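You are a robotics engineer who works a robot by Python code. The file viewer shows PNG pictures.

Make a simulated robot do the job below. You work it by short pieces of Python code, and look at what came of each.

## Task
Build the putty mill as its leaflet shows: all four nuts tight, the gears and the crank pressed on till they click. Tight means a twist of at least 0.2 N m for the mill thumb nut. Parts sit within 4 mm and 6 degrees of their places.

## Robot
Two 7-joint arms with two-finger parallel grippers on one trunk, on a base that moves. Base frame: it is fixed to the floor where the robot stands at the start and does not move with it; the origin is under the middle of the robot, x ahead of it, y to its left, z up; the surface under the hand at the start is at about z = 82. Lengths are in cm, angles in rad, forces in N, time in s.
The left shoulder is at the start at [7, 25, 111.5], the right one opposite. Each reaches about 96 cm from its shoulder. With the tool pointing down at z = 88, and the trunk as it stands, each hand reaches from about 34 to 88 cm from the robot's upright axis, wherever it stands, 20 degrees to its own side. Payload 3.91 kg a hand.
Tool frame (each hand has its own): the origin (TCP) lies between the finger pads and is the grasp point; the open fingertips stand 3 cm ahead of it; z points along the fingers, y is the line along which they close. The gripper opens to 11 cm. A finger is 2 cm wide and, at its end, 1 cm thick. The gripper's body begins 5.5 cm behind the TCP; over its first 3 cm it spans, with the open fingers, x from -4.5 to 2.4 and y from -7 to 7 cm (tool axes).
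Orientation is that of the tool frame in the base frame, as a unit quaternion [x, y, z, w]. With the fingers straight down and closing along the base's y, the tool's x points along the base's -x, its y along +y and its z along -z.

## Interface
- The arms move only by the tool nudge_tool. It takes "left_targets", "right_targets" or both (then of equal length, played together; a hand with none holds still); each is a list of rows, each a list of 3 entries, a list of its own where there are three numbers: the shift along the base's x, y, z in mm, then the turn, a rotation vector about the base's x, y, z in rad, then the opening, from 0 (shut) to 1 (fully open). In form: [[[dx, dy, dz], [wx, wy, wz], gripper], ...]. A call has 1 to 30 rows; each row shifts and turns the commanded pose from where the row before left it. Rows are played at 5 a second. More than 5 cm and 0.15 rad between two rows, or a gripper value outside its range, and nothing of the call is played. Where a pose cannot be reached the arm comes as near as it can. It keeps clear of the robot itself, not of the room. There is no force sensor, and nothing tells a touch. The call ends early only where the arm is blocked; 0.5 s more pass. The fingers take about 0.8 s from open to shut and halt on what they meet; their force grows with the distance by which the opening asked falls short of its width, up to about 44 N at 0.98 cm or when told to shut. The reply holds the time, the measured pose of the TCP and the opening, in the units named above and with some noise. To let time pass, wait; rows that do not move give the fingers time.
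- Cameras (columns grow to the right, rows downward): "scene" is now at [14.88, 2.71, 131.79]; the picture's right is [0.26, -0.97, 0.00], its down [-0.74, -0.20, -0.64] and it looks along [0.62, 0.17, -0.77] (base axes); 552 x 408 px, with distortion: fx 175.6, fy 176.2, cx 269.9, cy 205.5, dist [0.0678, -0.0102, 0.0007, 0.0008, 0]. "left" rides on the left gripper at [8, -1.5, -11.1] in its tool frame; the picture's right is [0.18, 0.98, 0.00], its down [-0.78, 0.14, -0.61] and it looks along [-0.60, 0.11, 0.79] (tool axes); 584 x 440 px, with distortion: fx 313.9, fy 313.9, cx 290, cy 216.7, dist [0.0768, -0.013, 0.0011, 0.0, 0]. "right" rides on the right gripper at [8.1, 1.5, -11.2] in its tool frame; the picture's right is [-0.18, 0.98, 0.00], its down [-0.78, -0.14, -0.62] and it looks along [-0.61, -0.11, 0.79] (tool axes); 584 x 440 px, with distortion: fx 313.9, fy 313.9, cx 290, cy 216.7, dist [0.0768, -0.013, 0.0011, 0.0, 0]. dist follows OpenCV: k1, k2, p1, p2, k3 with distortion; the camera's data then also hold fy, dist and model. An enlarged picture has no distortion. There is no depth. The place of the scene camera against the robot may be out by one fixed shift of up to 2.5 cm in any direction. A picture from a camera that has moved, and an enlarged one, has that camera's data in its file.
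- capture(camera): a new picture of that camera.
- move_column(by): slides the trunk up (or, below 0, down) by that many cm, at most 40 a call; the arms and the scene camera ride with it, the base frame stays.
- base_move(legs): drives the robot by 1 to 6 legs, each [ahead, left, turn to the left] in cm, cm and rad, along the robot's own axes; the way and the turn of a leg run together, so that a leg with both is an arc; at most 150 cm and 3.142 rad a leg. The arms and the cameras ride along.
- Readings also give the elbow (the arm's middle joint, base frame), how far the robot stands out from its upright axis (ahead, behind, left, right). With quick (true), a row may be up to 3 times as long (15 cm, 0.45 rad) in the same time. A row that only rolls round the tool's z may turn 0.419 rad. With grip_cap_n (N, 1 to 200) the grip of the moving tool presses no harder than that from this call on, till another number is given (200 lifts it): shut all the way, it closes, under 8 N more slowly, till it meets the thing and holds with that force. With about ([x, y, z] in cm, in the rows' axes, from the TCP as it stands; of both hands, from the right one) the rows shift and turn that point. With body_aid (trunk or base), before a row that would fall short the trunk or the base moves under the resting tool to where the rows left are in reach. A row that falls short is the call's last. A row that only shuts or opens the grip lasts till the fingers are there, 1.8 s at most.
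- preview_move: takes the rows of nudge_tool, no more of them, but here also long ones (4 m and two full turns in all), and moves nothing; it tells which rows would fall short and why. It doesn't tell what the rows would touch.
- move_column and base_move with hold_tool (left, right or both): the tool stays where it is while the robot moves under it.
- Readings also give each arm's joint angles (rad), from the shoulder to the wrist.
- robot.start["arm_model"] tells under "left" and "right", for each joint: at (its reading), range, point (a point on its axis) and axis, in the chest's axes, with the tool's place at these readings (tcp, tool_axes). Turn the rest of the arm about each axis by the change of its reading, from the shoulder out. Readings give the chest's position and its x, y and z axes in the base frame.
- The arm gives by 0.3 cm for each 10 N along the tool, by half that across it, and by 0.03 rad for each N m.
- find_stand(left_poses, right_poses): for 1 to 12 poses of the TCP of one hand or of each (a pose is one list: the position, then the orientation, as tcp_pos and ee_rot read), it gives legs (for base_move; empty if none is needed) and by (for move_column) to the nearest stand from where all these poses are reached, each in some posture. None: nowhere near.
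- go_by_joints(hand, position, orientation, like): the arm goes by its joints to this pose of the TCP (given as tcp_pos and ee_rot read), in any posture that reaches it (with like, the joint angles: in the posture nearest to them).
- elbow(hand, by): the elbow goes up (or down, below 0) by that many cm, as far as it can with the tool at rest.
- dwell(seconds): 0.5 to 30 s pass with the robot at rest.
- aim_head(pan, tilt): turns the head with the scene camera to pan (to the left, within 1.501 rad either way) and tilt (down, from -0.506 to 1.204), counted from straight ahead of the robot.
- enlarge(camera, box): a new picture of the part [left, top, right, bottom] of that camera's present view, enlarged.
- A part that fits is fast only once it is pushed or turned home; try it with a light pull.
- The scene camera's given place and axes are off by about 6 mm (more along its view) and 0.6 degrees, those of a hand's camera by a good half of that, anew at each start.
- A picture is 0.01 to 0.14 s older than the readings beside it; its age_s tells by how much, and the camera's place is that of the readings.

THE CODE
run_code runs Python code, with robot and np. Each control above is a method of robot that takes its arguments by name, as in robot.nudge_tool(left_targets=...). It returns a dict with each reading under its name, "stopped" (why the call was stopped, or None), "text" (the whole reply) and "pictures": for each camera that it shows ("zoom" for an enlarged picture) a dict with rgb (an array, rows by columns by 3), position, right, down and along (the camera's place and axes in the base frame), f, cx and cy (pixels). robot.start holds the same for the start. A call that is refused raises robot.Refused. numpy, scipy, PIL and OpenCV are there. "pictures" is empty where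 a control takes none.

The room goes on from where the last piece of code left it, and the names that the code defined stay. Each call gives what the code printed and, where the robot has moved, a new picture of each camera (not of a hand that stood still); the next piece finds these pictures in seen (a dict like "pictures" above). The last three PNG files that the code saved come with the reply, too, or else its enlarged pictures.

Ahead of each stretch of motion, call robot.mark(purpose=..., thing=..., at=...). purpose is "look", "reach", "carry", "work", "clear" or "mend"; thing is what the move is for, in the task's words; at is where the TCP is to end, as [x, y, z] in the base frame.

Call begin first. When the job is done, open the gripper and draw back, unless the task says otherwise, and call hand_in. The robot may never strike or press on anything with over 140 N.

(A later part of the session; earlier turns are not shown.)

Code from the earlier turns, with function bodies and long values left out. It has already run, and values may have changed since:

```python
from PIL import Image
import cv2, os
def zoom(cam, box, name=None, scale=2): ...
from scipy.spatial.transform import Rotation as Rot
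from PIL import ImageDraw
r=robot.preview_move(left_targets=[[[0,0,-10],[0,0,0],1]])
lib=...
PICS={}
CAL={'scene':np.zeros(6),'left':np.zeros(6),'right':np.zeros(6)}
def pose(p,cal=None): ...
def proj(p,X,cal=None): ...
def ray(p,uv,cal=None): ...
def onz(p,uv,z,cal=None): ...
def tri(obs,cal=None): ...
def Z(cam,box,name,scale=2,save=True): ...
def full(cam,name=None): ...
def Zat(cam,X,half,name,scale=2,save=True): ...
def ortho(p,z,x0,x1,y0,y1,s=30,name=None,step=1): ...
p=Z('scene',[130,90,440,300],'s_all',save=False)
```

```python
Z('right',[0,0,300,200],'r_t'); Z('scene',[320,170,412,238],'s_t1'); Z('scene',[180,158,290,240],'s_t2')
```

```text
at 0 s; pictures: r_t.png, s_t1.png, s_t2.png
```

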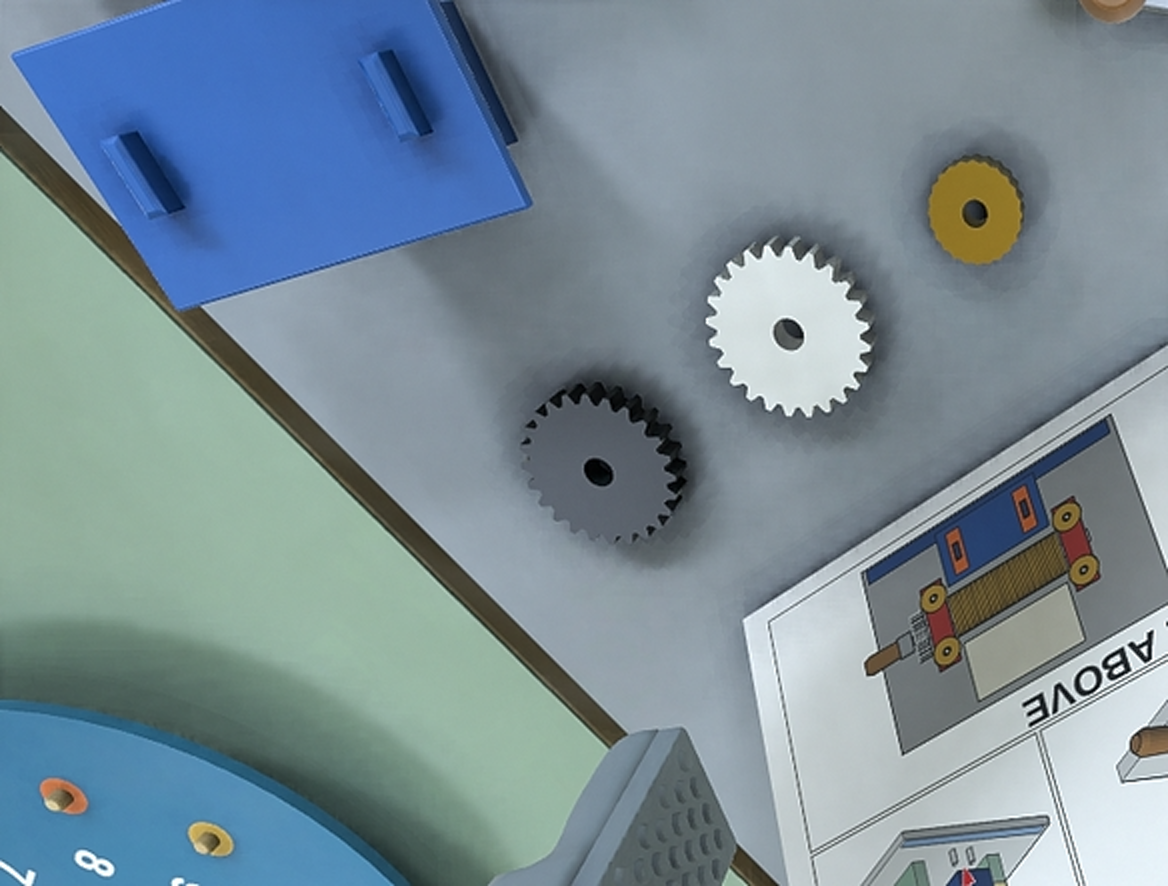

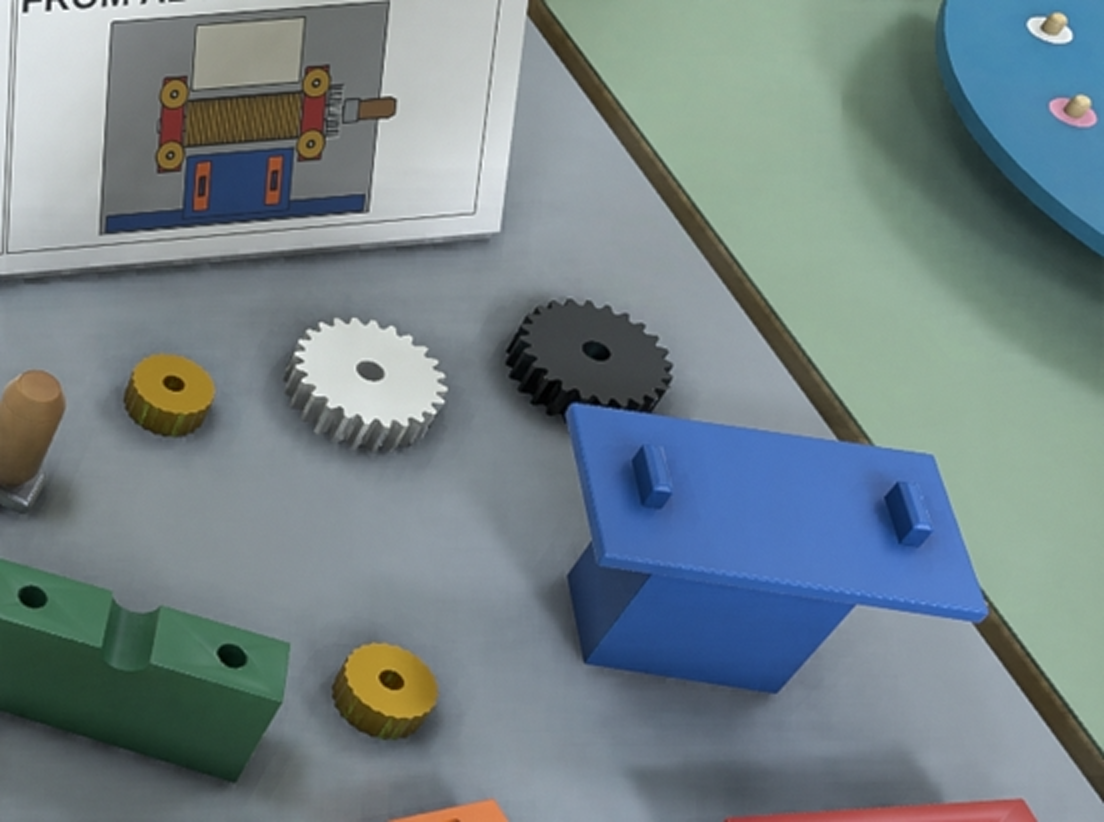

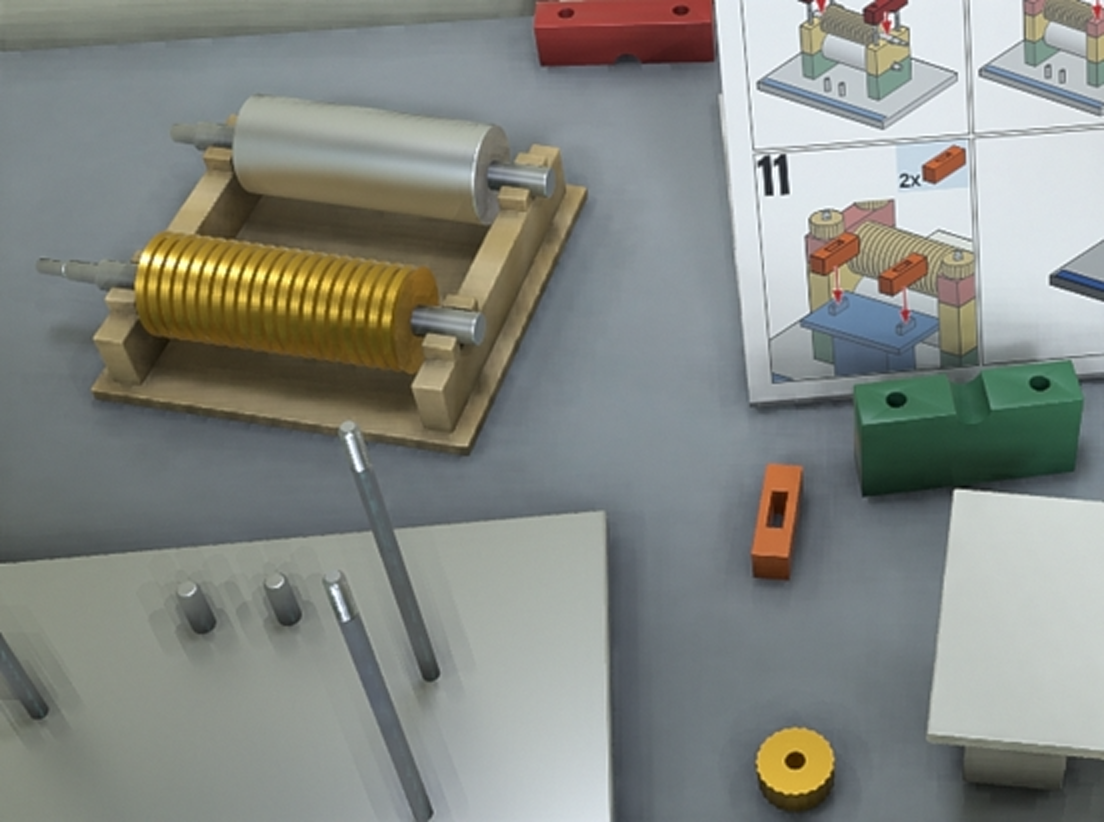

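```python
LOG=[]
def logit(r):
    e={k:r[k] for k in r if k not in('pictures','text')}
    e['cams']={}
    for c in ['scene','left','right']:
        p=full(c); e['cams'][c]={k:v for k,v in p.items() if k!='rgb'}
    LOG.append(e); return e
def camtool(e,h):
    R=Rot.from_quat(e[h+'_ee_rot']).as_matrix(); t=np.array(e[h+'_tcp_pos'])
    Rc,tc=pose(e['cams'][h],{h:np.zeros(6)})
    return R.T@(tc-t), Rot.from_matrix(R.T@Rc).as_rotvec()
e=logit(robot.start)
for i in range(3):
    e=logit(robot.dwell(seconds=0.5))
for e in LOG:
    print(e['t'],e['left_tcp_pos'],e['left_ee_rot'],e['cams']['left']['position'],e['cams']['left']['along'],camtool(e,'left'))
for e in LOG:
    print(e['t'],e['right_tcp_pos'],e['right_ee_rot'],e['cams']['right']['position'],e['cams']['right']['along'],camtool(e,'right'))
for e in LOG: print(e['cams']['scene']['position'],e['cams']['scene']['along'],e['robot x, y, heading'],e['chest position'],e['left_joint angles'])
```

```text
0.0 [47.59, 42.66, 107.93] [0.001, 1.0, -0.001, 0.0] [ 39.5   41.39 119.04] [ 0.6054  0.1107 -0.7883] (array([  8.0874,  -1.3084, -11.1074]), array([-0.5529, -0.4577,  1.3332]))
0.5 [47.64, 42.65, 107.91] [0.001, 1.0, -0.001, -0.001] [ 39.62  41.32 118.91] [ 0.6037  0.1085 -0.7898] (array([  8.0393,  -1.368 , -10.9812]), array([-0.5514, -0.4588,  1.3352]))
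1.0 [47.64, 42.65, 107.91] [0.001, 1.0, -0.001, -0.001] [ 39.61  41.31 118.91] [ 0.6038  0.1084 -0.7897] (array([  8.0493,  -1.3781, -10.9812]), array([-0.5514, -0.4589,  1.3353]))
1.5 [47.64, 42.65, 107.91] [0.001, 1.0, -0.001, -0.001] [ 39.61  41.32 118.91] [ 0.6038  0.1085 -0.7897] (array([  8.0493,  -1.3681, -10.9812]), array([-0.5515, -0.4589,  1.3352]))
0.0 [64.86, -3.81, 109.36] [-0.001, 1.0, -0.001, -0.001] [ 56.92  -2.42 120.63] [ 0.6044 -0.1112 -0.7889] (array([  7.9598,   1.3834, -11.2569]), array([-0.4823, -0.5787,  1.6798]))
0.5 [64.87, -3.81, 109.38] [-0.001, 1.0, -0.001, -0.001] [ 56.95  -2.42 120.65] [ 0.6036 -0.1118 -0.7895] (array([  7.9398,   1.3833, -11.2569]), array([-0.4808, -0.5785,  1.6794]))
1.0 [64.87, -3.81, 109.38] [-0.001, 1.0, -0.001, -0.001] [ 56.95  -2.41 120.65] [ 0.6037 -0.112  -0.7893] (array([  7.9397,   1.3933, -11.2569]), array([-0.4808, -0.5788,  1.6795]))
1.5 [64.87, -3.81, 109.37] [-0.001, 1.0, -0.001, -0.001] [ 56.95  -2.41 120.65] [ 0.6037 -0.112  -0.7894] (array([  7.9398,   1.3933, -11.2669]), array([-0.4808, -0.5788,  1.6795]))
[ 14.88   2.71 131.79] [ 0.6199  0.1661 -0.7669] [0.05, -0.01, -0.003] [0.5, 0.12, 111.37] [1.466, 1.271, -1.005, 1.953, 1.721, -2.011, 0.707]
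[ 14.89   2.71 131.79] [ 0.6199  0.1661 -0.7669] [0.05, -0.01, -0.003] [0.51, 0.12, 111.37] [1.464, 1.269, -1.005, 1.951, 1.721, -2.011, 0.707]
[ 14.88   2.71 131.79] [ 0.6199  0.1661 -0.7669] [0.05, -0.01, -0.003] [0.5, 0.12, 111.37] [1.464, 1.269, -1.005, 1.951, 1.721, -2.011, 0.707]
[ 14.88   2.71 131.79] [ 0.6199  0.1661 -0.7669] [0.05, -0.01, -0.003] [0.5, 0.12, 111.37] [1.464, 1.269, -1.005, 1.951, 1.721, -2.011, 0.707]
at 2 s; pictures: scene
```

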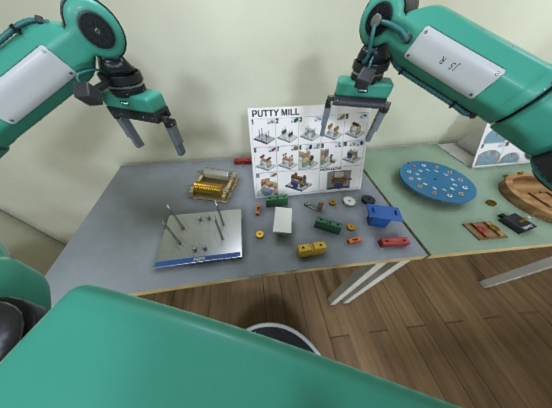

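```python
# nominal (as reported) camera in tool
def nominal(h):
    ts=[];rs=[]
    for e in LOG:
        a,b=camtool(e,h); ts.append(a); rs.append(b)
    return np.mean(ts,0),Rot.from_rotvec(np.mean(rs,0)).as_matrix()
NOM={'left':(np.array([8.03,-1.45,-11.07]),nominal('left')[1]),'right':(np.array([8.03,1.45,-11.22]),nominal('right')[1])}
def toolpose_from_pic(p):
    h=p['cam']; Rc,tc=pose(p,{h:np.zeros(6)}); t0,R0=NOM[h]
    R=Rc@R0.T; return R,tc-R@t0
TOOLOBS=[('l_f','left',{'s-a':(91,546),'s-b':(341,577),'s+b':(891,644),'s+a':(1096,668),'f++':(880,309),'f+-':(841,391),'f-+':(262,206)}),
('r_f','right',{'s-a':(87,663),'s-b':(289,639),'s+b':(831,578),'s+a':(1079,549),'f-+':(311,300),'f--':(347,382),'f++':(902,205),'f+-':(898,298)}),
('s_lf','left',{'s+a':(165,262),'s+b':(252,274),'s-b':(470,305),'s-a':(564,318),'f++':(424,634),'f+-':(477,594)}),
('s_rf','right',{'s+a':(343,197),'s+b':(455,209),'s-b':(734,238),'s-a':(852,250),'f++':(181,617),'f-+':(691,688)})]
W={'plateFR':[('l_t',(352,220)),('s_t2',(605,512))],'crNR':[('l_t',(572,323)),('s_t2',(468,447))],'crNL':[('l_t',(1018,374)),('s_t2',(93,391))],
'g1hL':[('l_t',(29,373)),('s_t2',(896,400))],'pinBR':[('l_t',(619,14)),('s_t2',(275,582))],'leafBL':[('l_t',(301,416)),('s_t2',(751,402))],
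'o1a':[('l_t',(110,167)),('s_t2',(789,556))],'o1b':[('l_t',(146,165)),('s_t2',(753,555))],'o1c':[('l_t',(168,312)),('s_t2',(802,466))],'o1d':[('l_t',(210,312)),('s_t2',(767,464))],
'nut2':[('r_t',(975,213)),('s_t1',(173,383))],'gw':[('r_t',(788,334)),('s_t1',(369,371))],'gb':[('r_t',(598,472)),('s_t1',(596,351))],
'bFL':[('r_t',(530,205)),('s_t1',(571,405))],'bFR':[('r_t',(180,308)),('s_t1',(933,455))],'bNR':[('r_t',(13,55)),('s_t1',(986,612))],'leafBR':[('r_t',(743,618)),('s_t1',(500,232))],
'n1':[('r_t',(933,599)),('s_t1',(310,145))],'n2':[('r_t',(946,652)),('s_t1',(316,82))],'n3':[('r_t',(1067,517)),('s_t1',(170,156))],'n4':[('r_t',(1083,570)),('s_t1',(174,94))]}
TP0={'left':toolpose_from_pic(PICS['l_f']),'right':toolpose_from_pic(PICS['r_f'])}
def toolpt(n,g):
    if n[0]=='s': return np.array([g[0],(1 if n[1]=='+' else -1)*(g[1] if n[2]=='a' else g[2]),g[3]])
    return np.array([(1 if n[2]=='+' else -1)*g[4],(1 if n[1]=='+' else -1)*g[5],g[6]])
g0=np.array([2.0,4.3,2.5,-6.5,1.0,5.5,3.0])
def res(x,verbose=False):
    cal={'scene':x[0:6],'left':x[6:12],'right':x[12:18]}; g=x[18:25]; out=[]
    for pn,h,d in TOOLOBS:
        R,t=TP0[h]
        for n,uv in d.items():
            e=proj(PICS[pn],t+R@toolpt(n,g),cal)-uv; out+=list(e/(1.5 if n[0]=='s' else 2.5))
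            if verbose: print(pn,n,e.round(1))
    for n,ob in W.items():
        X,_=tri(ob,cal)
        for pn,uv in ob: out+=list((proj(PICS[pn],X,cal)-uv)/1.5)
        if verbose: print(n,X.round(2),np.round(_,3))
    out+=list(x[0:3]/1.5)+list(x[3:6]/0.01)
    for k in (6,12): out+=list(x[k:k+3]/0.3)+list(x[k+3:k+6]/0.005)
    out+=list((g-g0)/np.array([1,1,1,1,0.1,0.03,0.05]))
    return np.array(out)
s=least_squares(res,np.r_[np.zeros(18),g0],x_scale=np.r_[[1]*3,[.01]*3,[1]*3,[.01]*3,[1]*3,[.01]*3,[1]*7])
res(s.x,True); print(s.x[:18].reshape(3,6),s.x[18:],s.cost)
print(np.sqrt(np.diag(np.linalg.inv(s.jac.T@s.jac))))
```

```text
l_f s-a [-0.3  0.3]
l_f s-b [-0.1 -0.3]
l_f s+b [-0.3 -0.3]
l_f s+a [0.6 0.8]
l_f f++ [-1.7 -2.3]
l_f f+- [-0.3 -0.3]
l_f f-+ [ 3.4 -0.6]
r_f s-a [-0.3 -0.3]
r_f s-b [0.1 0.6]
r_f s+b [ 0.4 -0.4]
r_f s+a [-0.2  0.3]
r_f f-+ [ 1.1 -0.5]
r_f f-- [ 1.2 -2.5]
r_f f++ [-2.   0.3]
r_f f+- [-0.8 -0. ]
s_lf s+a [ 0.7 -0. ]
s_lf s+b [0.9 0.4]
s_lf s-b [0.4 0.5]
s_lf s-a [-1.4  0.7]
s_lf f++ [-2.3 -1.3]
s_lf f+- [-0.2 -3.2]
s_rf s+a [0.3 0. ]
s_rf s+b [ 0.2 -0.3]
s_rf s-b [ 0. -0.]
s_rf s-a [-0.   0.3]
s_rf f++ [-1.  -0.9]
s_rf f-+ [ 0.5 -3. ]
plateFR [50.09 24.21 83.13] [0.017 0.017]
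crNR [52.3  30.53 82.33] [0.016 0.016]
crNL [51.31 45.48 82.23] [0.011 0.011]
g1hL [55.58 14.99 85.88] [0.005 0.005]
pinBR [43.03 32.81 85.09] [0.013 0.013]
leafBL [57.23 21.09 82.32] [0.01 0.01]
o1a [49.87 17.33 83.16] [0.018 0.018]
o1b [49.54 18.5  83.28] [0.023 0.023]
o1c [53.93 18.03 83.26] [0.024 0.024]
o1d [53.73 19.31 83.18] [0.008 0.008]
nut2 [62.43 -7.5  83.03] [0.016 0.016]
gw [ 64.46 -13.36  83.11] [0.028 0.028]
gb [ 67.2  -20.25  83.11] [0.01 0.01]
bFL [ 59.75 -16.95  87.79] [0.023 0.023]
bFR [ 60.36 -26.29  87.84] [0.033 0.033]
bNR [ 55.07 -26.63  87.83] [0.006 0.006]
leafBR [ 72.7  -17.95  82.5 ] [0.017 0.017]
n1 [ 71.86 -10.94  85.42] [0.014 0.014]
n2 [ 72.73 -10.55  87.26] [0.017 0.017]
n3 [70.07 -6.52 85.46] [0.005 0.005]
n4 [70.96 -6.16 87.23] [0.015 0.015]
[[-0.9685  1.9858  0.1517  0.0103  0.0149 -0.0006]
 [-0.1001  0.0981 -0.8952 -0.0032  0.0007  0.0008]
 [ 0.1245 -0.2039 -0.3608  0.0014  0.0008 -0.0039]] [ 2.3248  4.5972  2.52   -6.3322  0.9708  5.5631  3.0255] 21.611938625529486
[0.0918 0.0978 0.1421 0.0029 0.0015 0.0009 0.0288 0.052  0.0594 0.0024 0.0025 0.0013 0.0221 0.0567 0.0581 0.0032 0.0018 0.0015 0.0378 0.013  0.0088
 0.0587 0.0188 0.0182 0.0486]
at 2 s; pictures: none, as the robot has not moved
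```

```python
CAL={'scene':s.x[0:6].copy(),'left':s.x[6:12].copy(),'right':s.x[12:18].copy()}; G=s.x[18:].copy()
Z('scene',[148,192,250,272],'s_pl'); Z('scene',[245,185,345,265],'s_m'); Z('scene',[322,190,418,260],'s_r')
```

```text
at 2 s; pictures: s_pl.png, s_m.png, s_r.png
```

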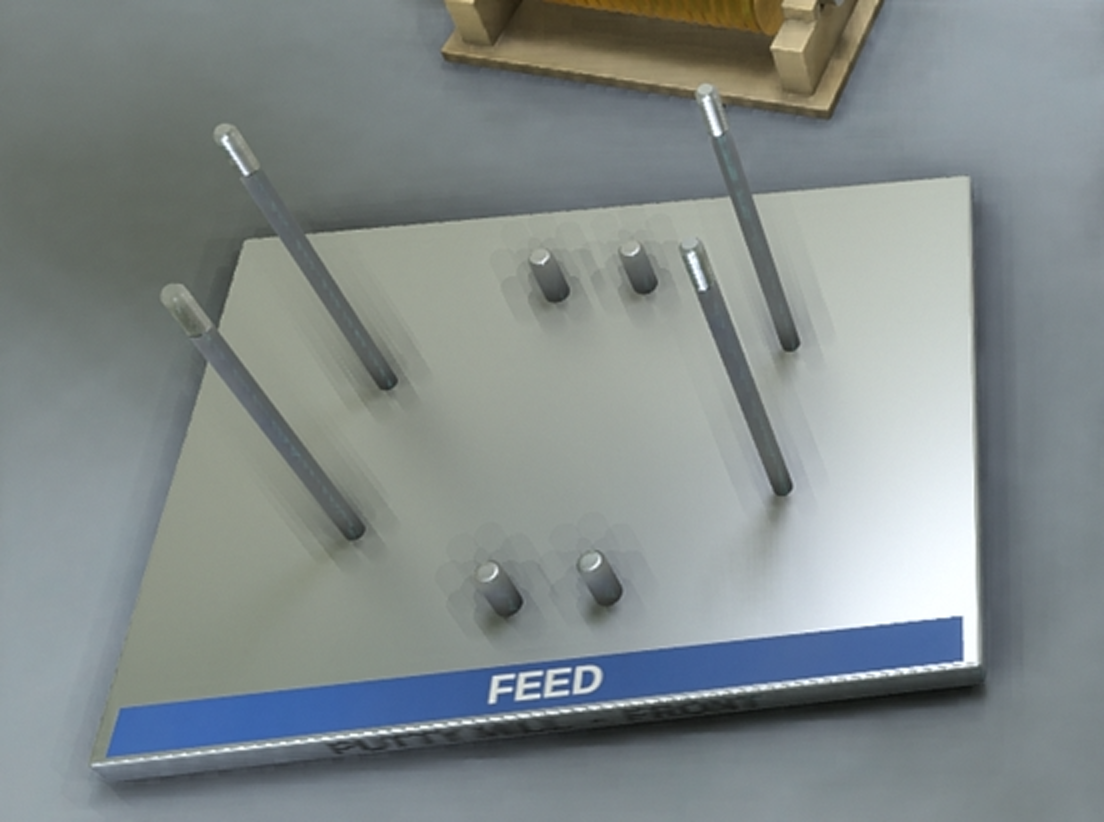

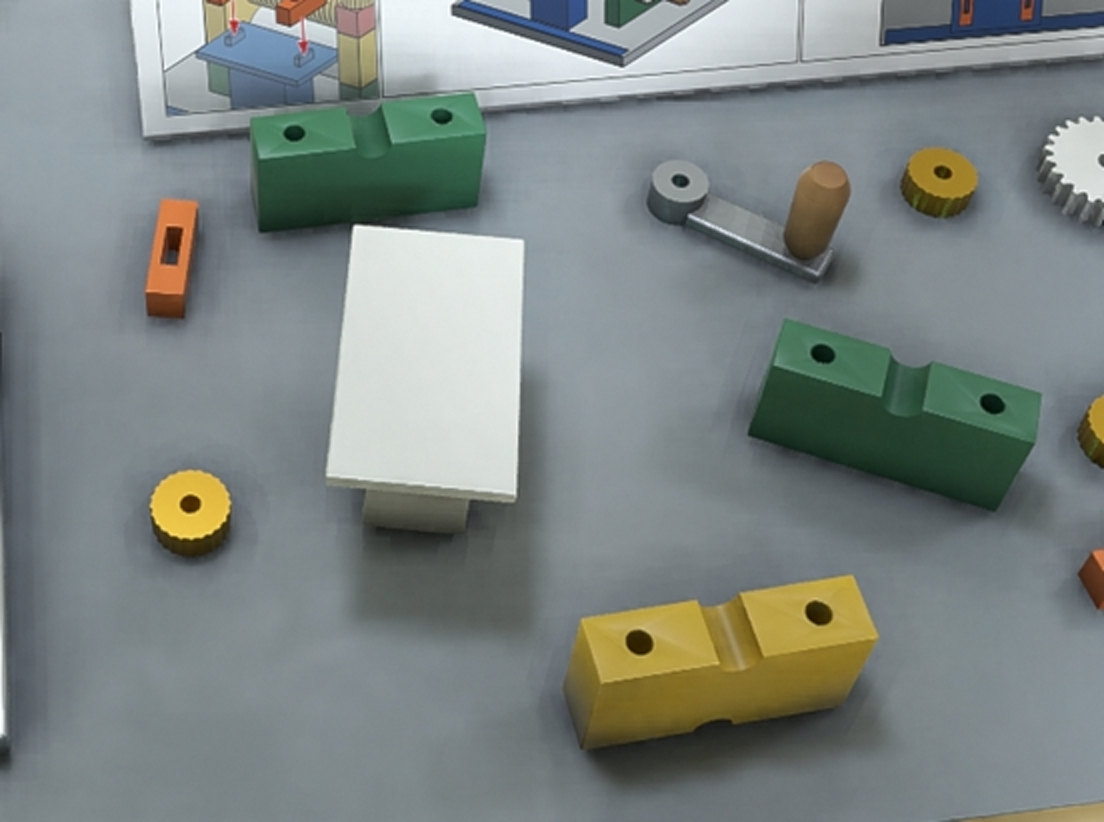

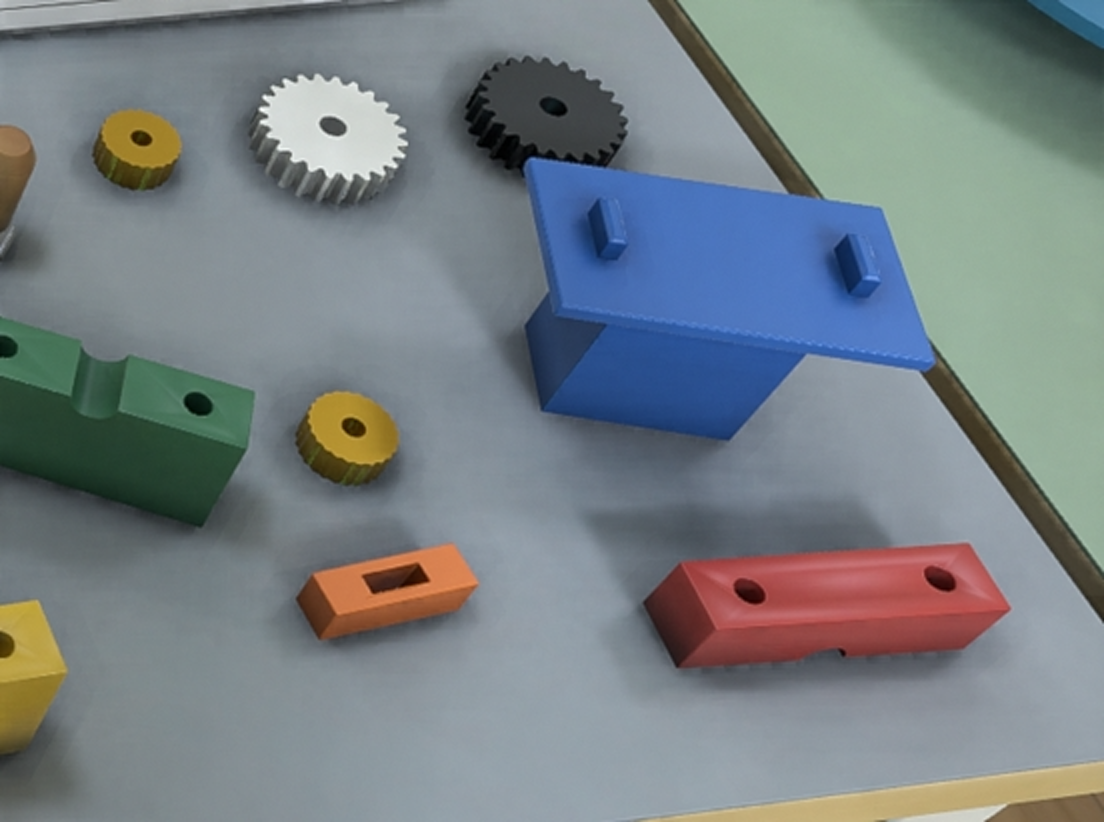

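```python
ZT=81.93; ZP=83.13
def vert(p,uvb,zb,uvt):
    if isinstance(p,str): p=PICS[p]
    B=onz(p,uvb,zb); t,d=ray(p,uvt); k=((B-t)[:2]@d[:2])/(d[:2]@d[:2]); T=t+k*d
    return B.round(2),T.round(2),round(T[2]-zb,2)
c=[onz('s_pl',uv,ZP) for uv in [(93,766),(982,664),(969,177),(245,240)]]
print('plate',np.round(c,2),[np.linalg.norm(c[i]-c[(i+1)%4]) for i in range(4)], np.mean(c,0))
print([np.degrees(np.arctan2(*(c[(i+1)%4]-c[i])[1::-1])) for i in range(4)])
print('thick',vert('s_pl',(982,664),ZP,(983,682)),vert('s_pl',(93,766),ZP,(107,782)))
rods={'FL':((353,529),(174,294)),'BL':((387,381),(224,133)),'FR':((782,486),(691,246)),'BR':((790,343),(707,92))}
for k,(a,b) in rods.items(): print(k,vert('s_pl',a,ZP,b))
print('thread',vert('s_pl',(782,486),ZP,(704,283)),vert('s_pl',(353,529),ZP,(200,328)))
pins={'FL':((508,604),(487,571)),'FR':((607,593),(592,559)),'BL':((557,292),(540,257)),'BR':((645,283),(630,249))}
for k,(a,b) in pins.items(): print(k,vert('s_pl',a,ZP,b))
print('green2',vert('s_m',(997,508),ZT,(1034,443)),vert('s_m',(749,434),ZT,(770,364)))
print('green1',vert('s_m',(260,232),ZT,(255,161)),vert('s_m',(477,208),ZT,(486,138)))
print('yellow',vert('s_m',(583,749),ZT,(600,683)),vert('s_m',(843,702),ZT,(878,636)))
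print('red',vert('s_r',(679,668),ZT,(717,630)),vert('s_r',(964,649),ZT,(1010,607)))
for n,p,z,pts in [('g2','s_m',85.9,[(823,354),(992,403),(786,320),(1041,394),(1034,443),(770,364)]),('g1','s_m',85.9,[(294,133),(441,117),(250,117),(473,93),(486,138),(255,161)]),
 ('y','s_m',86.1,[(639,642),(819,612),(581,618),(852,575),(878,636),(600,683)]),('r','s_r',84,[(749,591),(940,578),(682,561),(969,544),(1010,607),(717,630)])]:
    q=np.array([onz(p,uv,z) for uv in pts]); print(n,q[:,:2].round(2).tolist(),'holes',np.linalg.norm(q[0]-q[1]),'L',np.linalg.norm(q[2]-q[3]),np.linalg.norm(q[4]-q[5]),'W',np.linalg.norm(q[3]-q[4]),np.linalg.norm(q[2]-q[5]))
print('leaf top', )
for uv in [(248,107),(378,104)]:
    print(ray(dict(robot.start['pictures']['scene'],cam='scene'),uv))
```

```text
plate [[24.65 39.72 83.13]
 [33.52 17.58 83.13]
 [50.12 24.23 83.13]
 [41.3  46.5  83.13]] [np.float64(23.84157625378779), np.float64(17.876140360351453), np.float64(23.952175335312702), np.float64(17.97888951644635)] [37.3987 32.0061 83.13  ]
[np.float64(-68.17034853992973), np.float64(21.806556835113888), np.float64(111.58457008531211), np.float64(-157.84154650727194)]
thick (array([33.52, 17.58, 83.13]), array([33.47, 17.66, 82.  ]), np.float64(-1.13)) (array([24.65, 39.72, 83.13]), array([24.58, 39.74, 82.18]), np.float64(-0.95))
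FL (array([32.74, 37.  , 83.13]), array([32.73, 37.  , 95.  ]), np.float64(11.87))
BL (array([37.59, 38.89, 83.13]), array([37.55, 38.92, 95.09]), np.float64(11.96))
FR (array([37.32, 25.39, 83.13]), array([37.32, 25.39, 95.08]), np.float64(11.95))
BR (array([42.17, 27.31, 83.13]), array([42.18, 27.3 , 95.12]), np.float64(11.99))
thread (array([37.32, 25.39, 83.13]), array([37.3 , 25.41, 93.52]), np.float64(10.39)) (array([32.74, 37.  , 83.13]), array([32.74, 37.  , 93.53]), np.float64(10.4))
FL (array([31.76, 31.37, 83.13]), array([31.78, 31.35, 85.12]), np.float64(1.99))
FR (array([32.79, 28.79, 83.13]), array([32.87, 28.73, 85.08]), np.float64(1.95))
BL (array([42.06, 35.46, 83.13]), array([42.06, 35.46, 85.03]), np.float64(1.9))
BR (array([43.13, 32.87, 83.13]), array([43.12, 32.88, 84.99]), np.float64(1.86))
green2 (array([49.24, -9.84, 81.93]), array([49.25, -9.83, 85.66]), np.float64(3.73)) (array([50.03, -1.92, 81.93]), array([50.05, -1.8 , 85.77]), np.float64(3.84))
green1 (array([54.18, 15.82, 81.93]), array([54.14, 15.98, 85.71]), np.float64(3.78)) (array([57.32,  8.54, 81.93]), array([57.32,  8.55, 85.65]), np.float64(3.72))
yellow (array([37.84,  1.71, 81.93]), array([37.85,  1.79, 86.07]), np.float64(4.14)) (array([41.25, -5.49, 81.93]), array([41.26, -5.48, 86.03]), np.float64(4.1))
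red (array([ 47.93, -22.11,  81.93]), array([ 47.93, -22.1 ,  83.99]), np.float64(2.06)) (array([ 50.49, -29.6 ,  81.93]), array([ 50.54, -29.55,  84.09]), np.float64(2.16))
g2 [[50.77, -3.36], [50.24, -8.51], [51.82, -2.13], [50.97, -9.97], [49.06, -9.75], [49.95, -1.79]] holes 5.1794177726294555 L 7.889281316285104 8.018682574233738 W 1.9233497336595957 1.8981749241423533
g1 [[55.58, 14.98], [57.65, 10.23], [55.92, 16.64], [59.09, 9.38], [57.08, 8.53], [53.98, 15.93]] holes 5.179443963279949 L 7.931741335794849 8.02419347130647 W 2.1783080923045186 2.0670115103237867
y [[39.33, 0.93], [41.54, -3.82], [39.64, 2.59], [42.96, -4.65], [41.21, -5.46], [37.84, 1.79]] holes 5.242911752777859 L 7.966166253503899 8.001779662151302 W 1.9280585454574954 1.9733473116843243
r [[49.35, -23.08], [51.07, -28.02], [49.86, -21.5], [52.39, -29.0], [50.61, -29.61], [47.92, -22.1]] holes 5.233672798026362 L 7.913433926321112 7.9817096784762445 W 1.880859575818804 2.02338310322792
leaf top
(array([ 13.9115,   4.6958, 131.9417]), array([ 0.8745,  0.3322, -0.3533]))
(array([ 13.9115,   4.6958, 131.9417]), array([ 0.9215, -0.24  , -0.3053]))
at 2 s; pictures: none, as the robot has not moved
```

```python
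Z('scene',[395,110,551,260],'a'); Z('scene',[30,140,200,310],'b'); Z('left',[150,140,330,275],'c')
```

```text
at 2 s; pictures: a.png, b.png, c.png
```

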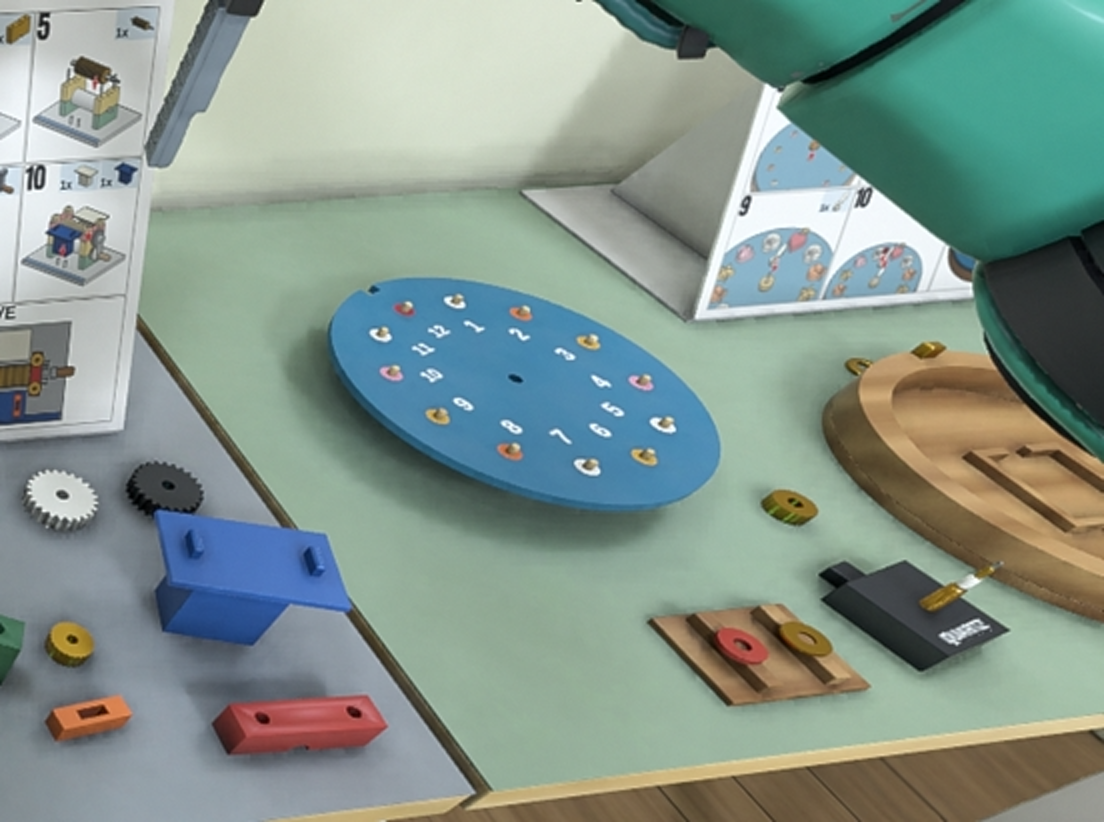

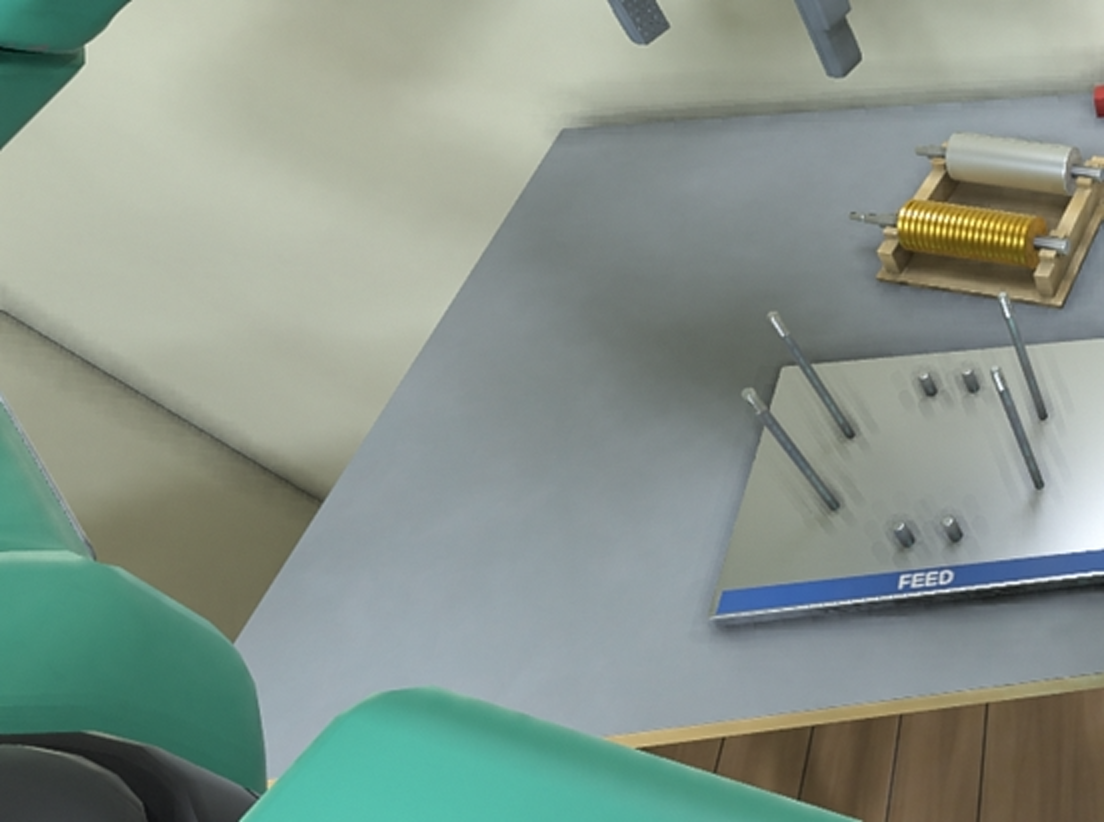

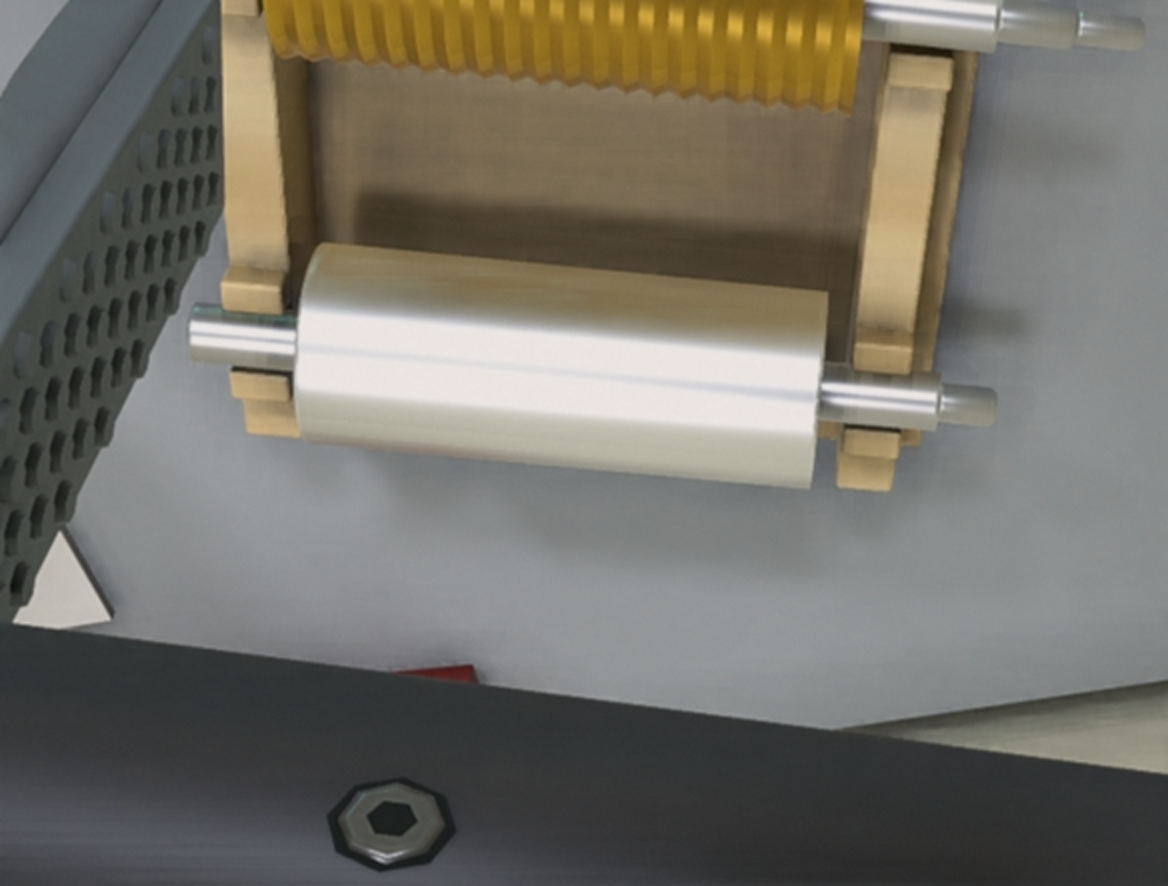

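```python
PA=np.radians(21.6); Vx=np.array([np.cos(PA),np.sin(PA),0]); Ux=np.array([np.sin(PA),-np.cos(PA),0]); Zx=np.array([0,0,1.])
PO=np.array([37.45,32.15,83.13])
def UV(X): X=np.array(X)-PO; return np.array([X@Ux,X@Vx,X[2]]).round(2)
def XY(u,v,w=0): return PO+u*Ux+v*Vx+w*Zx
print('leaf BL',UV(tri(W['leafBL'])[0]),'BR',UV(tri(W['leafBR'])[0]),'foot corner',UV(onz('c',(113,618),ZT+.3)))
print('back edge',UV(onz('c',(840,728),ZT)),UV(onz('c',(1165,680),ZT)),UV(onz('b',(563,129),ZT)),UV(onz('b',(1090,93),ZT)))
print('front edge',UV(onz('b',(620,738),ZT)),UV(onz('s_r',(1100,762),ZT)))
print('robot',UV([0,0,0]),'shoulders',UV([7,25,111.5]),UV([7,-25,111.5]))
print('red2',[UV(onz('s_t2',uv,ZT+2.05)) for uv in [(565,13),(681,10)]],[onz('s_t2',uv,ZT+2.05) for uv in [(565,13),(681,10)]])
ps=dict(robot.start['pictures']['scene'],cam='scene')
for uv,b in [((248,107),'leafBL')]:
    t,d=ray(ps,uv); B=tri(W[b])[0]; k=((B-t)@Ux)/(d@Ux); T=t+k*d; print('leaf TL',T,UV(T),np.linalg.norm(T-B))
t,d=ray(PICS['s_rf'],(756,200)); 
# rollers
for n,ob in {'sm short':[('l_t',(581,662)),('s_t2',(549,181))],'sm tip':[('l_t',(1005,706)),('s_t2',(175,132))],'gr short':[('l_t',(555,451)),('s_t2',(479,327))],'gr tip':[('l_t',(1085,507)),('s_t2',(40,265))]}.items():
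    X,e=tri(ob); print(n,X.round(2),UV(X),np.round(e,2))
for uv in [(190,333),(297,342),(820,393),(940,402),(997,405)]: print(onz('c',uv,86.2).round(2))
for uv in [(555,451),(618,456),(938,494),(1006,500),(1054,504),(1085,507)]: print(onz('l_t',uv,86.2).round(2))
for n,X in [('g1',[56.6,12.6,0]),('g2',[50.5,-5.9,0]),('y1',[40.4,-1.45,0]),('r1',[50.2,-25.55,0]),('gw',[64.46,-13.36,0]),('gb',[67.2,-20.25,0])]: print(n,UV(X))
print('white',[onz('s_m',uv,87.8).round(2) for uv in [(354,225),(524,239),(517,494),(328,477)]],[onz('s_m',uv,ZT).round(2) for uv in [(363,525),(464,533)]])
```

```text
leaf BL [17.57 14.32 -0.81] BR [59.56 14.33 -0.63] foot corner [17.49 33.29 -0.9 ]
back edge [ 1.16 40.63 -1.2 ] [-7.14 40.6  -1.2 ] [-38.8   40.35  -1.2 ] [ 8.71 40.85 -1.2 ]
front edge [-15.28 -14.69  -1.2 ] [ 63.76 -14.02  -1.2 ]
robot [ 16.11 -46.66 -83.13] shoulders [ -4.56 -30.94  28.37] [ 41.93 -49.35  28.37]
red2 [array([10.83, 37.88,  0.85]), array([16.08, 37.55,  0.85])] [array([76.658 , 36.0262, 83.98  ]), array([78.2881, 31.0196, 83.98  ])]
leaf TL [ 61.2627  22.6821 112.8124] [17.57 18.66 29.68] 30.794443930323027
sm short [63.59 31.36 85.68] [10.36 24.02  2.55] [0.05 0.05]
sm tip [62.75 47.34 85.49] [-4.81 29.12  2.36] [0.03 0.03]
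gr short [55.35 30.79 85.63] [ 7.85 16.14  2.5 ] [0.01 0.01]
gr tip [54.26 48.31 85.41] [-8.84 21.58  2.28] [0.01 0.01]
[63.27 31.4  86.2 ]
[63.12 33.44 86.2 ]
[62.5  43.63 86.2 ]
[62.29 46.   86.2 ]
[62.16 47.13 86.2 ]
[55.08 30.96 86.2 ]
[54.89 32.95 86.2 ]
[54.33 43.28 86.2 ]
[54.13 45.52 86.2 ]
[53.99 47.11 86.2 ]
[53.9  48.15 86.2 ]
g1 [ 25.23  10.61 -83.13]
g2 [ 40.18  -1.87 -83.13]
y1 [ 32.33  -9.63 -83.13]
r1 [ 58.34  -9.39 -83.13]
gw [ 52.26   8.36 -83.13]
gb [ 59.67   8.37 -83.13]
white [array([50.51, 11.72, 87.8 ]), array([51.34,  6.42, 87.8 ]), array([42.06,  5.  , 87.8 ]), array([41.23, 10.28, 87.8 ])] [array([43.43,  9.54, 81.93]), array([43.97,  6.41, 81.93])]
at 2 s; pictures: none, as the robot has not moved
```

```python
AM=robot.start['arm_model']
def fk(h,q,chest=None):
    m=AM[h]; R=np.eye(3); t=np.zeros(3); pts=[]
    for i in range(7):
        a=np.array(m['axis'][i]); a/=np.linalg.norm(a); p=np.array(m['point'][i]); pts.append(R@p+t)
        Ri=Rot.from_rotvec(a*(q[i]-m['at'][i])).as_matrix(); t=R@(p-Ri@p)+t; R=R@Ri
    T=R@np.array(m['tcp'])+t; Rt=R@np.array(m['tool_axes']).T
    if chest is None: chest=(np.array(LOG[-1]['chest position']),np.array(LOG[-1]['chest axes']).T)
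    c,Rc=chest
    return Rc@T+c,Rc@Rt,np.array(pts)@Rc.T+c
def Rdown(psi_deg):
    a=np.radians(psi_deg); x=np.array([np.cos(a),np.sin(a),0]); z=np.array([0,0,-1.]); return np.stack([x,np.cross(z,x),z],1)
def rv(axis,deg): a=np.array(axis,float); return Rot.from_rotvec(a/np.linalg.norm(a)*np.radians(deg)).as_matrix()
def ik(h,P,R,q0,chest=None,w=0.02,elbow_up=0):
    rg=np.array(AM[h]['range']); q0=np.clip(q0,rg[:,0]+1e-3,rg[:,1]-1e-3)
    def f(q):
        T,Rt,pts=fk(h,q,chest); return np.r_[T-P,20*Rot.from_matrix(Rt@R.T).as_rotvec(),w*(q-q0),elbow_up*(pts[3][2]-200)]
    s=least_squares(f,q0,bounds=(rg[:,0],rg[:,1])); return s.x,np.linalg.norm(s.fun[:6])
def meas(h,e=None):
    e=e or LOG[-1]; return np.array(e[h+'_tcp_pos']),Rot.from_quat(e[h+'_ee_rot']).as_matrix()
CMD={h:[meas(h)[0],meas(h)[1],1.0] for h in('left','right')}
def head(R): return np.degrees(np.arctan2(R[1,0],R[0,0]))%360
def plan(h,wps,v=3.5,w=0.125,blend=3.0,n=None,start=None):
    """wps: (pos,R,grip) with None = keep. Gives the poses of the rows of one smooth path."""
    P,R,g=start or CMD[h]; K=[(np.array(P,float),R,g)]
    for p,r,gg in wps:
        K.append((K[-1][0] if p is None else np.array(p,float),K[-1][1] if r is None else r,K[-1][2] if gg is None else gg))
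    L=[max(np.linalg.norm(b[0]-a[0])/v,Rot.from_matrix(b[1]@a[1].T).magnitude()/w,1e-3) for a,b in zip(K,K[1:])]
    S=np.r_[0,np.cumsum(L)]
    def at(s):
        s=min(max(s,0),S[-1]); i=min(np.searchsorted(S,s,side='right')-1,len(L)-1); f=(s-S[i])/L[i]; a,b=K[i],K[i+1]
        return a[0]+f*(b[0]-a[0]),Rot.from_rotvec(f*Rot.from_matrix(b[1]@a[1].T).as_rotvec()).as_matrix()@a[1],a[2]+f*(b[2]-a[2])
    N=n or max(1,int(np.ceil(S[-1]))+(2 if S[-1]>2 else (1 if S[-1]>0.4 else 0)))
    vel=np.minimum(1,np.minimum((np.arange(N)+1)/2.5,(N-np.arange(N))/2.5)); ss=np.cumsum(vel)/vel.sum()*S[-1]
    out=[]
    for s in ss:
        p,r,g=at(s); b=min(blend/v,s,S[-1]-s)
        if b>1e-6: p=np.mean([at(s+k)[0] for k in np.linspace(-b,b,9)],0)
        out.append((p,r,g))
    return out
def torows(h,path,start=None):
    P,R,g=start or CMD[h]; rows=[]
    for p,r,g in path:
        rows.append([[float(x) for x in (p-P)*10],[float(x) for x in Rot.from_matrix(r@R.T).as_rotvec()],float(np.clip(g,0,1))]); P,R=p,r
    return rows
def status(hs=('left','right')):
    e=LOG[-1]
    for h in hs:
        P,R=meas(h); print(h,'t',e['t'],'P',P,'UV',UV(P),'head %.1f'%head(R),'err',(P-CMD[h][0]).round(2),Rot.from_matrix(R@CMD[h][1].T).as_rotvec().round(3),'w',e[h+'_gripper_width'],'q',e[h+'_joint angles'],'elb',e[h+'_elbow'])
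def run(left=None,right=None,quiet=False,**kw):
    paths={h:list(p) for h,p in(('left',left),('right',right)) if p}
    N=max(len(p) for p in paths.values())
    for h in paths: paths[h]+= [paths[h][-1]]*(N-len(paths[h]))
    for i in range(0,N,30):
        r=robot.nudge_tool(**{h+'_targets':torows(h,p[i:i+30]) for h,p in paths.items()},**kw)
        for h,p in paths.items(): CMD[h]=list(p[i:i+30][-1])
        e=logit(r); e['cmd']={h:list(CMD[h]) for h in CMD}
        extra=[l for l in r['text'].split('\n') if l.split(':')[0] not in robot.start]
        if r['stopped'] or extra: print('STOPPED' if r['stopped'] else 'note',r['stopped'],extra)
        if r['stopped']: break
    if not quiet: status(paths.keys())
    return r
def prev(h,wps,start=None):
    P,R,g=CMD[h]; path=[]
    for p,r,gg in wps:
        P=P if p is None else np.array(p,float); R=R if r is None else r; path.append((P,R,g))
    return robot.preview_move(**{h+'_targets':torows(h,path)})['text']
def grip(h,g,**kw):
    P,R,_=CMD[h]; return run(**{h:[(P,R,g)]},**kw)
def mark(purpose,thing,at): robot.mark(purpose=purpose,thing=thing,at=[round(float(x),1) for x in at])
for h in('left','right'):
    T,R,pts=fk(h,LOG[-1][h+'_joint angles']); print(h,T,meas(h)[0],pts[3],pts[5])
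FRONT=201.6
print(prev('left',[([56.6,12.6,100],Rdown(293.5),None),([56.6,12.6,87.7],None,None),([56.6,12.6,102],None,None),(XY(-6.25,0,18.5),Rdown(FRONT),None),(XY(-6.25,0,6.8),None,None)]))
print(prev('left',[([56.6,12.6,100],Rdown(113.5),None),([56.6,12.6,87.7],None,None),([56.6,12.6,102],None,None),(XY(-6.25,0,18.5),Rdown(FRONT),None),(XY(-6.25,0,6.8),None,None)]))
print(prev('right',[([50.5,-5.9,100],Rdown(84),None),([50.5,-5.9,87.7],None,None),([50.5,-5.9,102],None,None),(XY(6.25,0,18.5),Rdown(FRONT),None),(XY(6.25,0,6.8),None,None)]))
for dz in (0,8,15):
    ch=(np.array(LOG[-1]['chest position'])+[0,0,dz],np.eye(3))
    for h,P,ps in [('left',[56.6,12.6,87.7],113.5),('left',XY(-6.25,0,18.5),FRONT),('left',XY(0,-5.5,13),FRONT),('left',[63,38.5,88],266),('right',[50.5,-5.9,87.7],84),('right',XY(6.25,0,18.5),FRONT),('right',XY(-6.25,2.6,14),FRONT)]:
        q,e=ik(h,np.array(P),Rdown(ps),np.array(LOG[-1][h+'_joint angles']),ch); print(dz,h,np.round(P,1),q.round(2),round(e,2),fk(h,q,ch)[2][3].round(0))
```

```text
left [ 47.2603  42.5039 108.0973] [ 47.64  42.65 107.91] [ 20.6098  62.6451 111.0267] [ 47.2271  42.5062 127.098 ]
right [ 64.5979  -4.1302 109.5115] [ 64.87  -3.81 109.37] [ 45.7162 -33.8895 117.0501] [ 64.5825  -4.1271 128.5121]
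every row is in reach
every row is in reach
every row is in reach
0 left [56.6 12.6 87.7] [ 1.29  0.59 -1.33  1.79  1.36 -1.7   0.  ] 0.0 [ 40.  46. 102.]
0 left [ 35.1  38.  101.6] [ 1.39  1.51 -1.07  2.39  1.81 -1.8   1.27] 0.0 [ 11.  65. 112.]
0 left [32.3 30.1 96.1] [ 1.94  1.35 -1.83  2.51  1.75 -1.58  1.53] 1.24 [ 17.  64. 115.]
0 left [63.  38.5 88. ] [ 1.19  0.94 -1.13  1.55  1.35 -1.69  2.05] 0.0 [ 31.  56. 103.]
0 right [50.5 -5.9 87.7] [ 1.25  0.47 -1.32  1.91 -1.81  1.76 -0.08] 0.0 [ 42. -41. 100.]
0 right [ 39.8  26.3 101.6] [ 1.63 -0.34 -1.39  1.4  -1.54  1.74 -1.78] 0.0 [ 44. -10. 114.]
0 right [37.6 38.9 97.1] [ 1.7  -0.4  -1.57  1.34 -1.45  1.31 -1.78] 7.09 [ 43.  -8. 116.]
8 left [56.6 12.6 87.7] [ 1.19  0.58 -1.41  1.74  1.26 -1.58 -0.03] 0.0 [ 39.  45. 107.]
8 left [ 35.1  38.  101.6] [ 1.25  1.55 -1.21  2.42  1.6  -1.6   1.25] 0.0 [ 10.  65. 119.]
8 left [32.3 30.1 96.1] [ 1.66  1.34 -1.85  2.51  1.47 -1.45  1.55] 1.16 [ 18.  64. 120.]
8 left [63.  38.5 88. ] [ 1.07  0.92 -1.15  1.51  1.28 -1.56  2.03] 0.0 [ 30.  56. 108.]
8 right [50.5 -5.9 87.7] [ 1.06  0.46 -1.31  1.87 -2.    1.72 -0.15] 0.0 [ 39. -41. 102.]
8 right [ 39.8  26.3 101.6] [ 1.5  -0.33 -1.49  1.43 -1.65  1.67 -1.77] 0.0 [ 44. -10. 117.]
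8 right [37.6 38.9 97.1] [ 1.44 -0.4  -1.57  1.34 -1.71  1.35 -1.78] 7.09 [ 43.  -8. 115.]
15 left [56.6 12.6 87.7] [ 1.11  0.56 -1.47  1.67  1.17 -1.47 -0.05] 0.0 [ 38.  45. 111.]
15 left [ 35.1  38.  101.6] [ 1.12  1.54 -1.32  2.41  1.41 -1.45  1.25] 0.0 [ 10.  65. 126.]
15 left [32.3 30.1 96.1] [ 0.92  1.33 -1.33  2.5   1.17 -1.46  1.55] 0.0 [ 17.  63. 120.]
15 left [63.  38.5 88. ] [ 0.97  0.87 -1.17  1.43  1.22 -1.45  2.  ] 0.0 [ 30.  54. 112.]
15 right [50.5 -5.9 87.7] [ 0.94  0.44 -1.32  1.79 -2.13  1.65 -0.22] 0.0 [ 37. -40. 105.]
15 right [ 39.8  26.3 101.6] [ 1.39 -0.32 -1.57  1.41 -1.74  1.6  -1.78] 0.0 [ 44. -10. 120.]
15 right [37.6 38.9 97.1] [ 1.23 -0.4  -1.57  1.3  -1.92  1.38 -1.82] 6.97 [ 41.  -8. 114.]
at 2 s; pictures: scene
```

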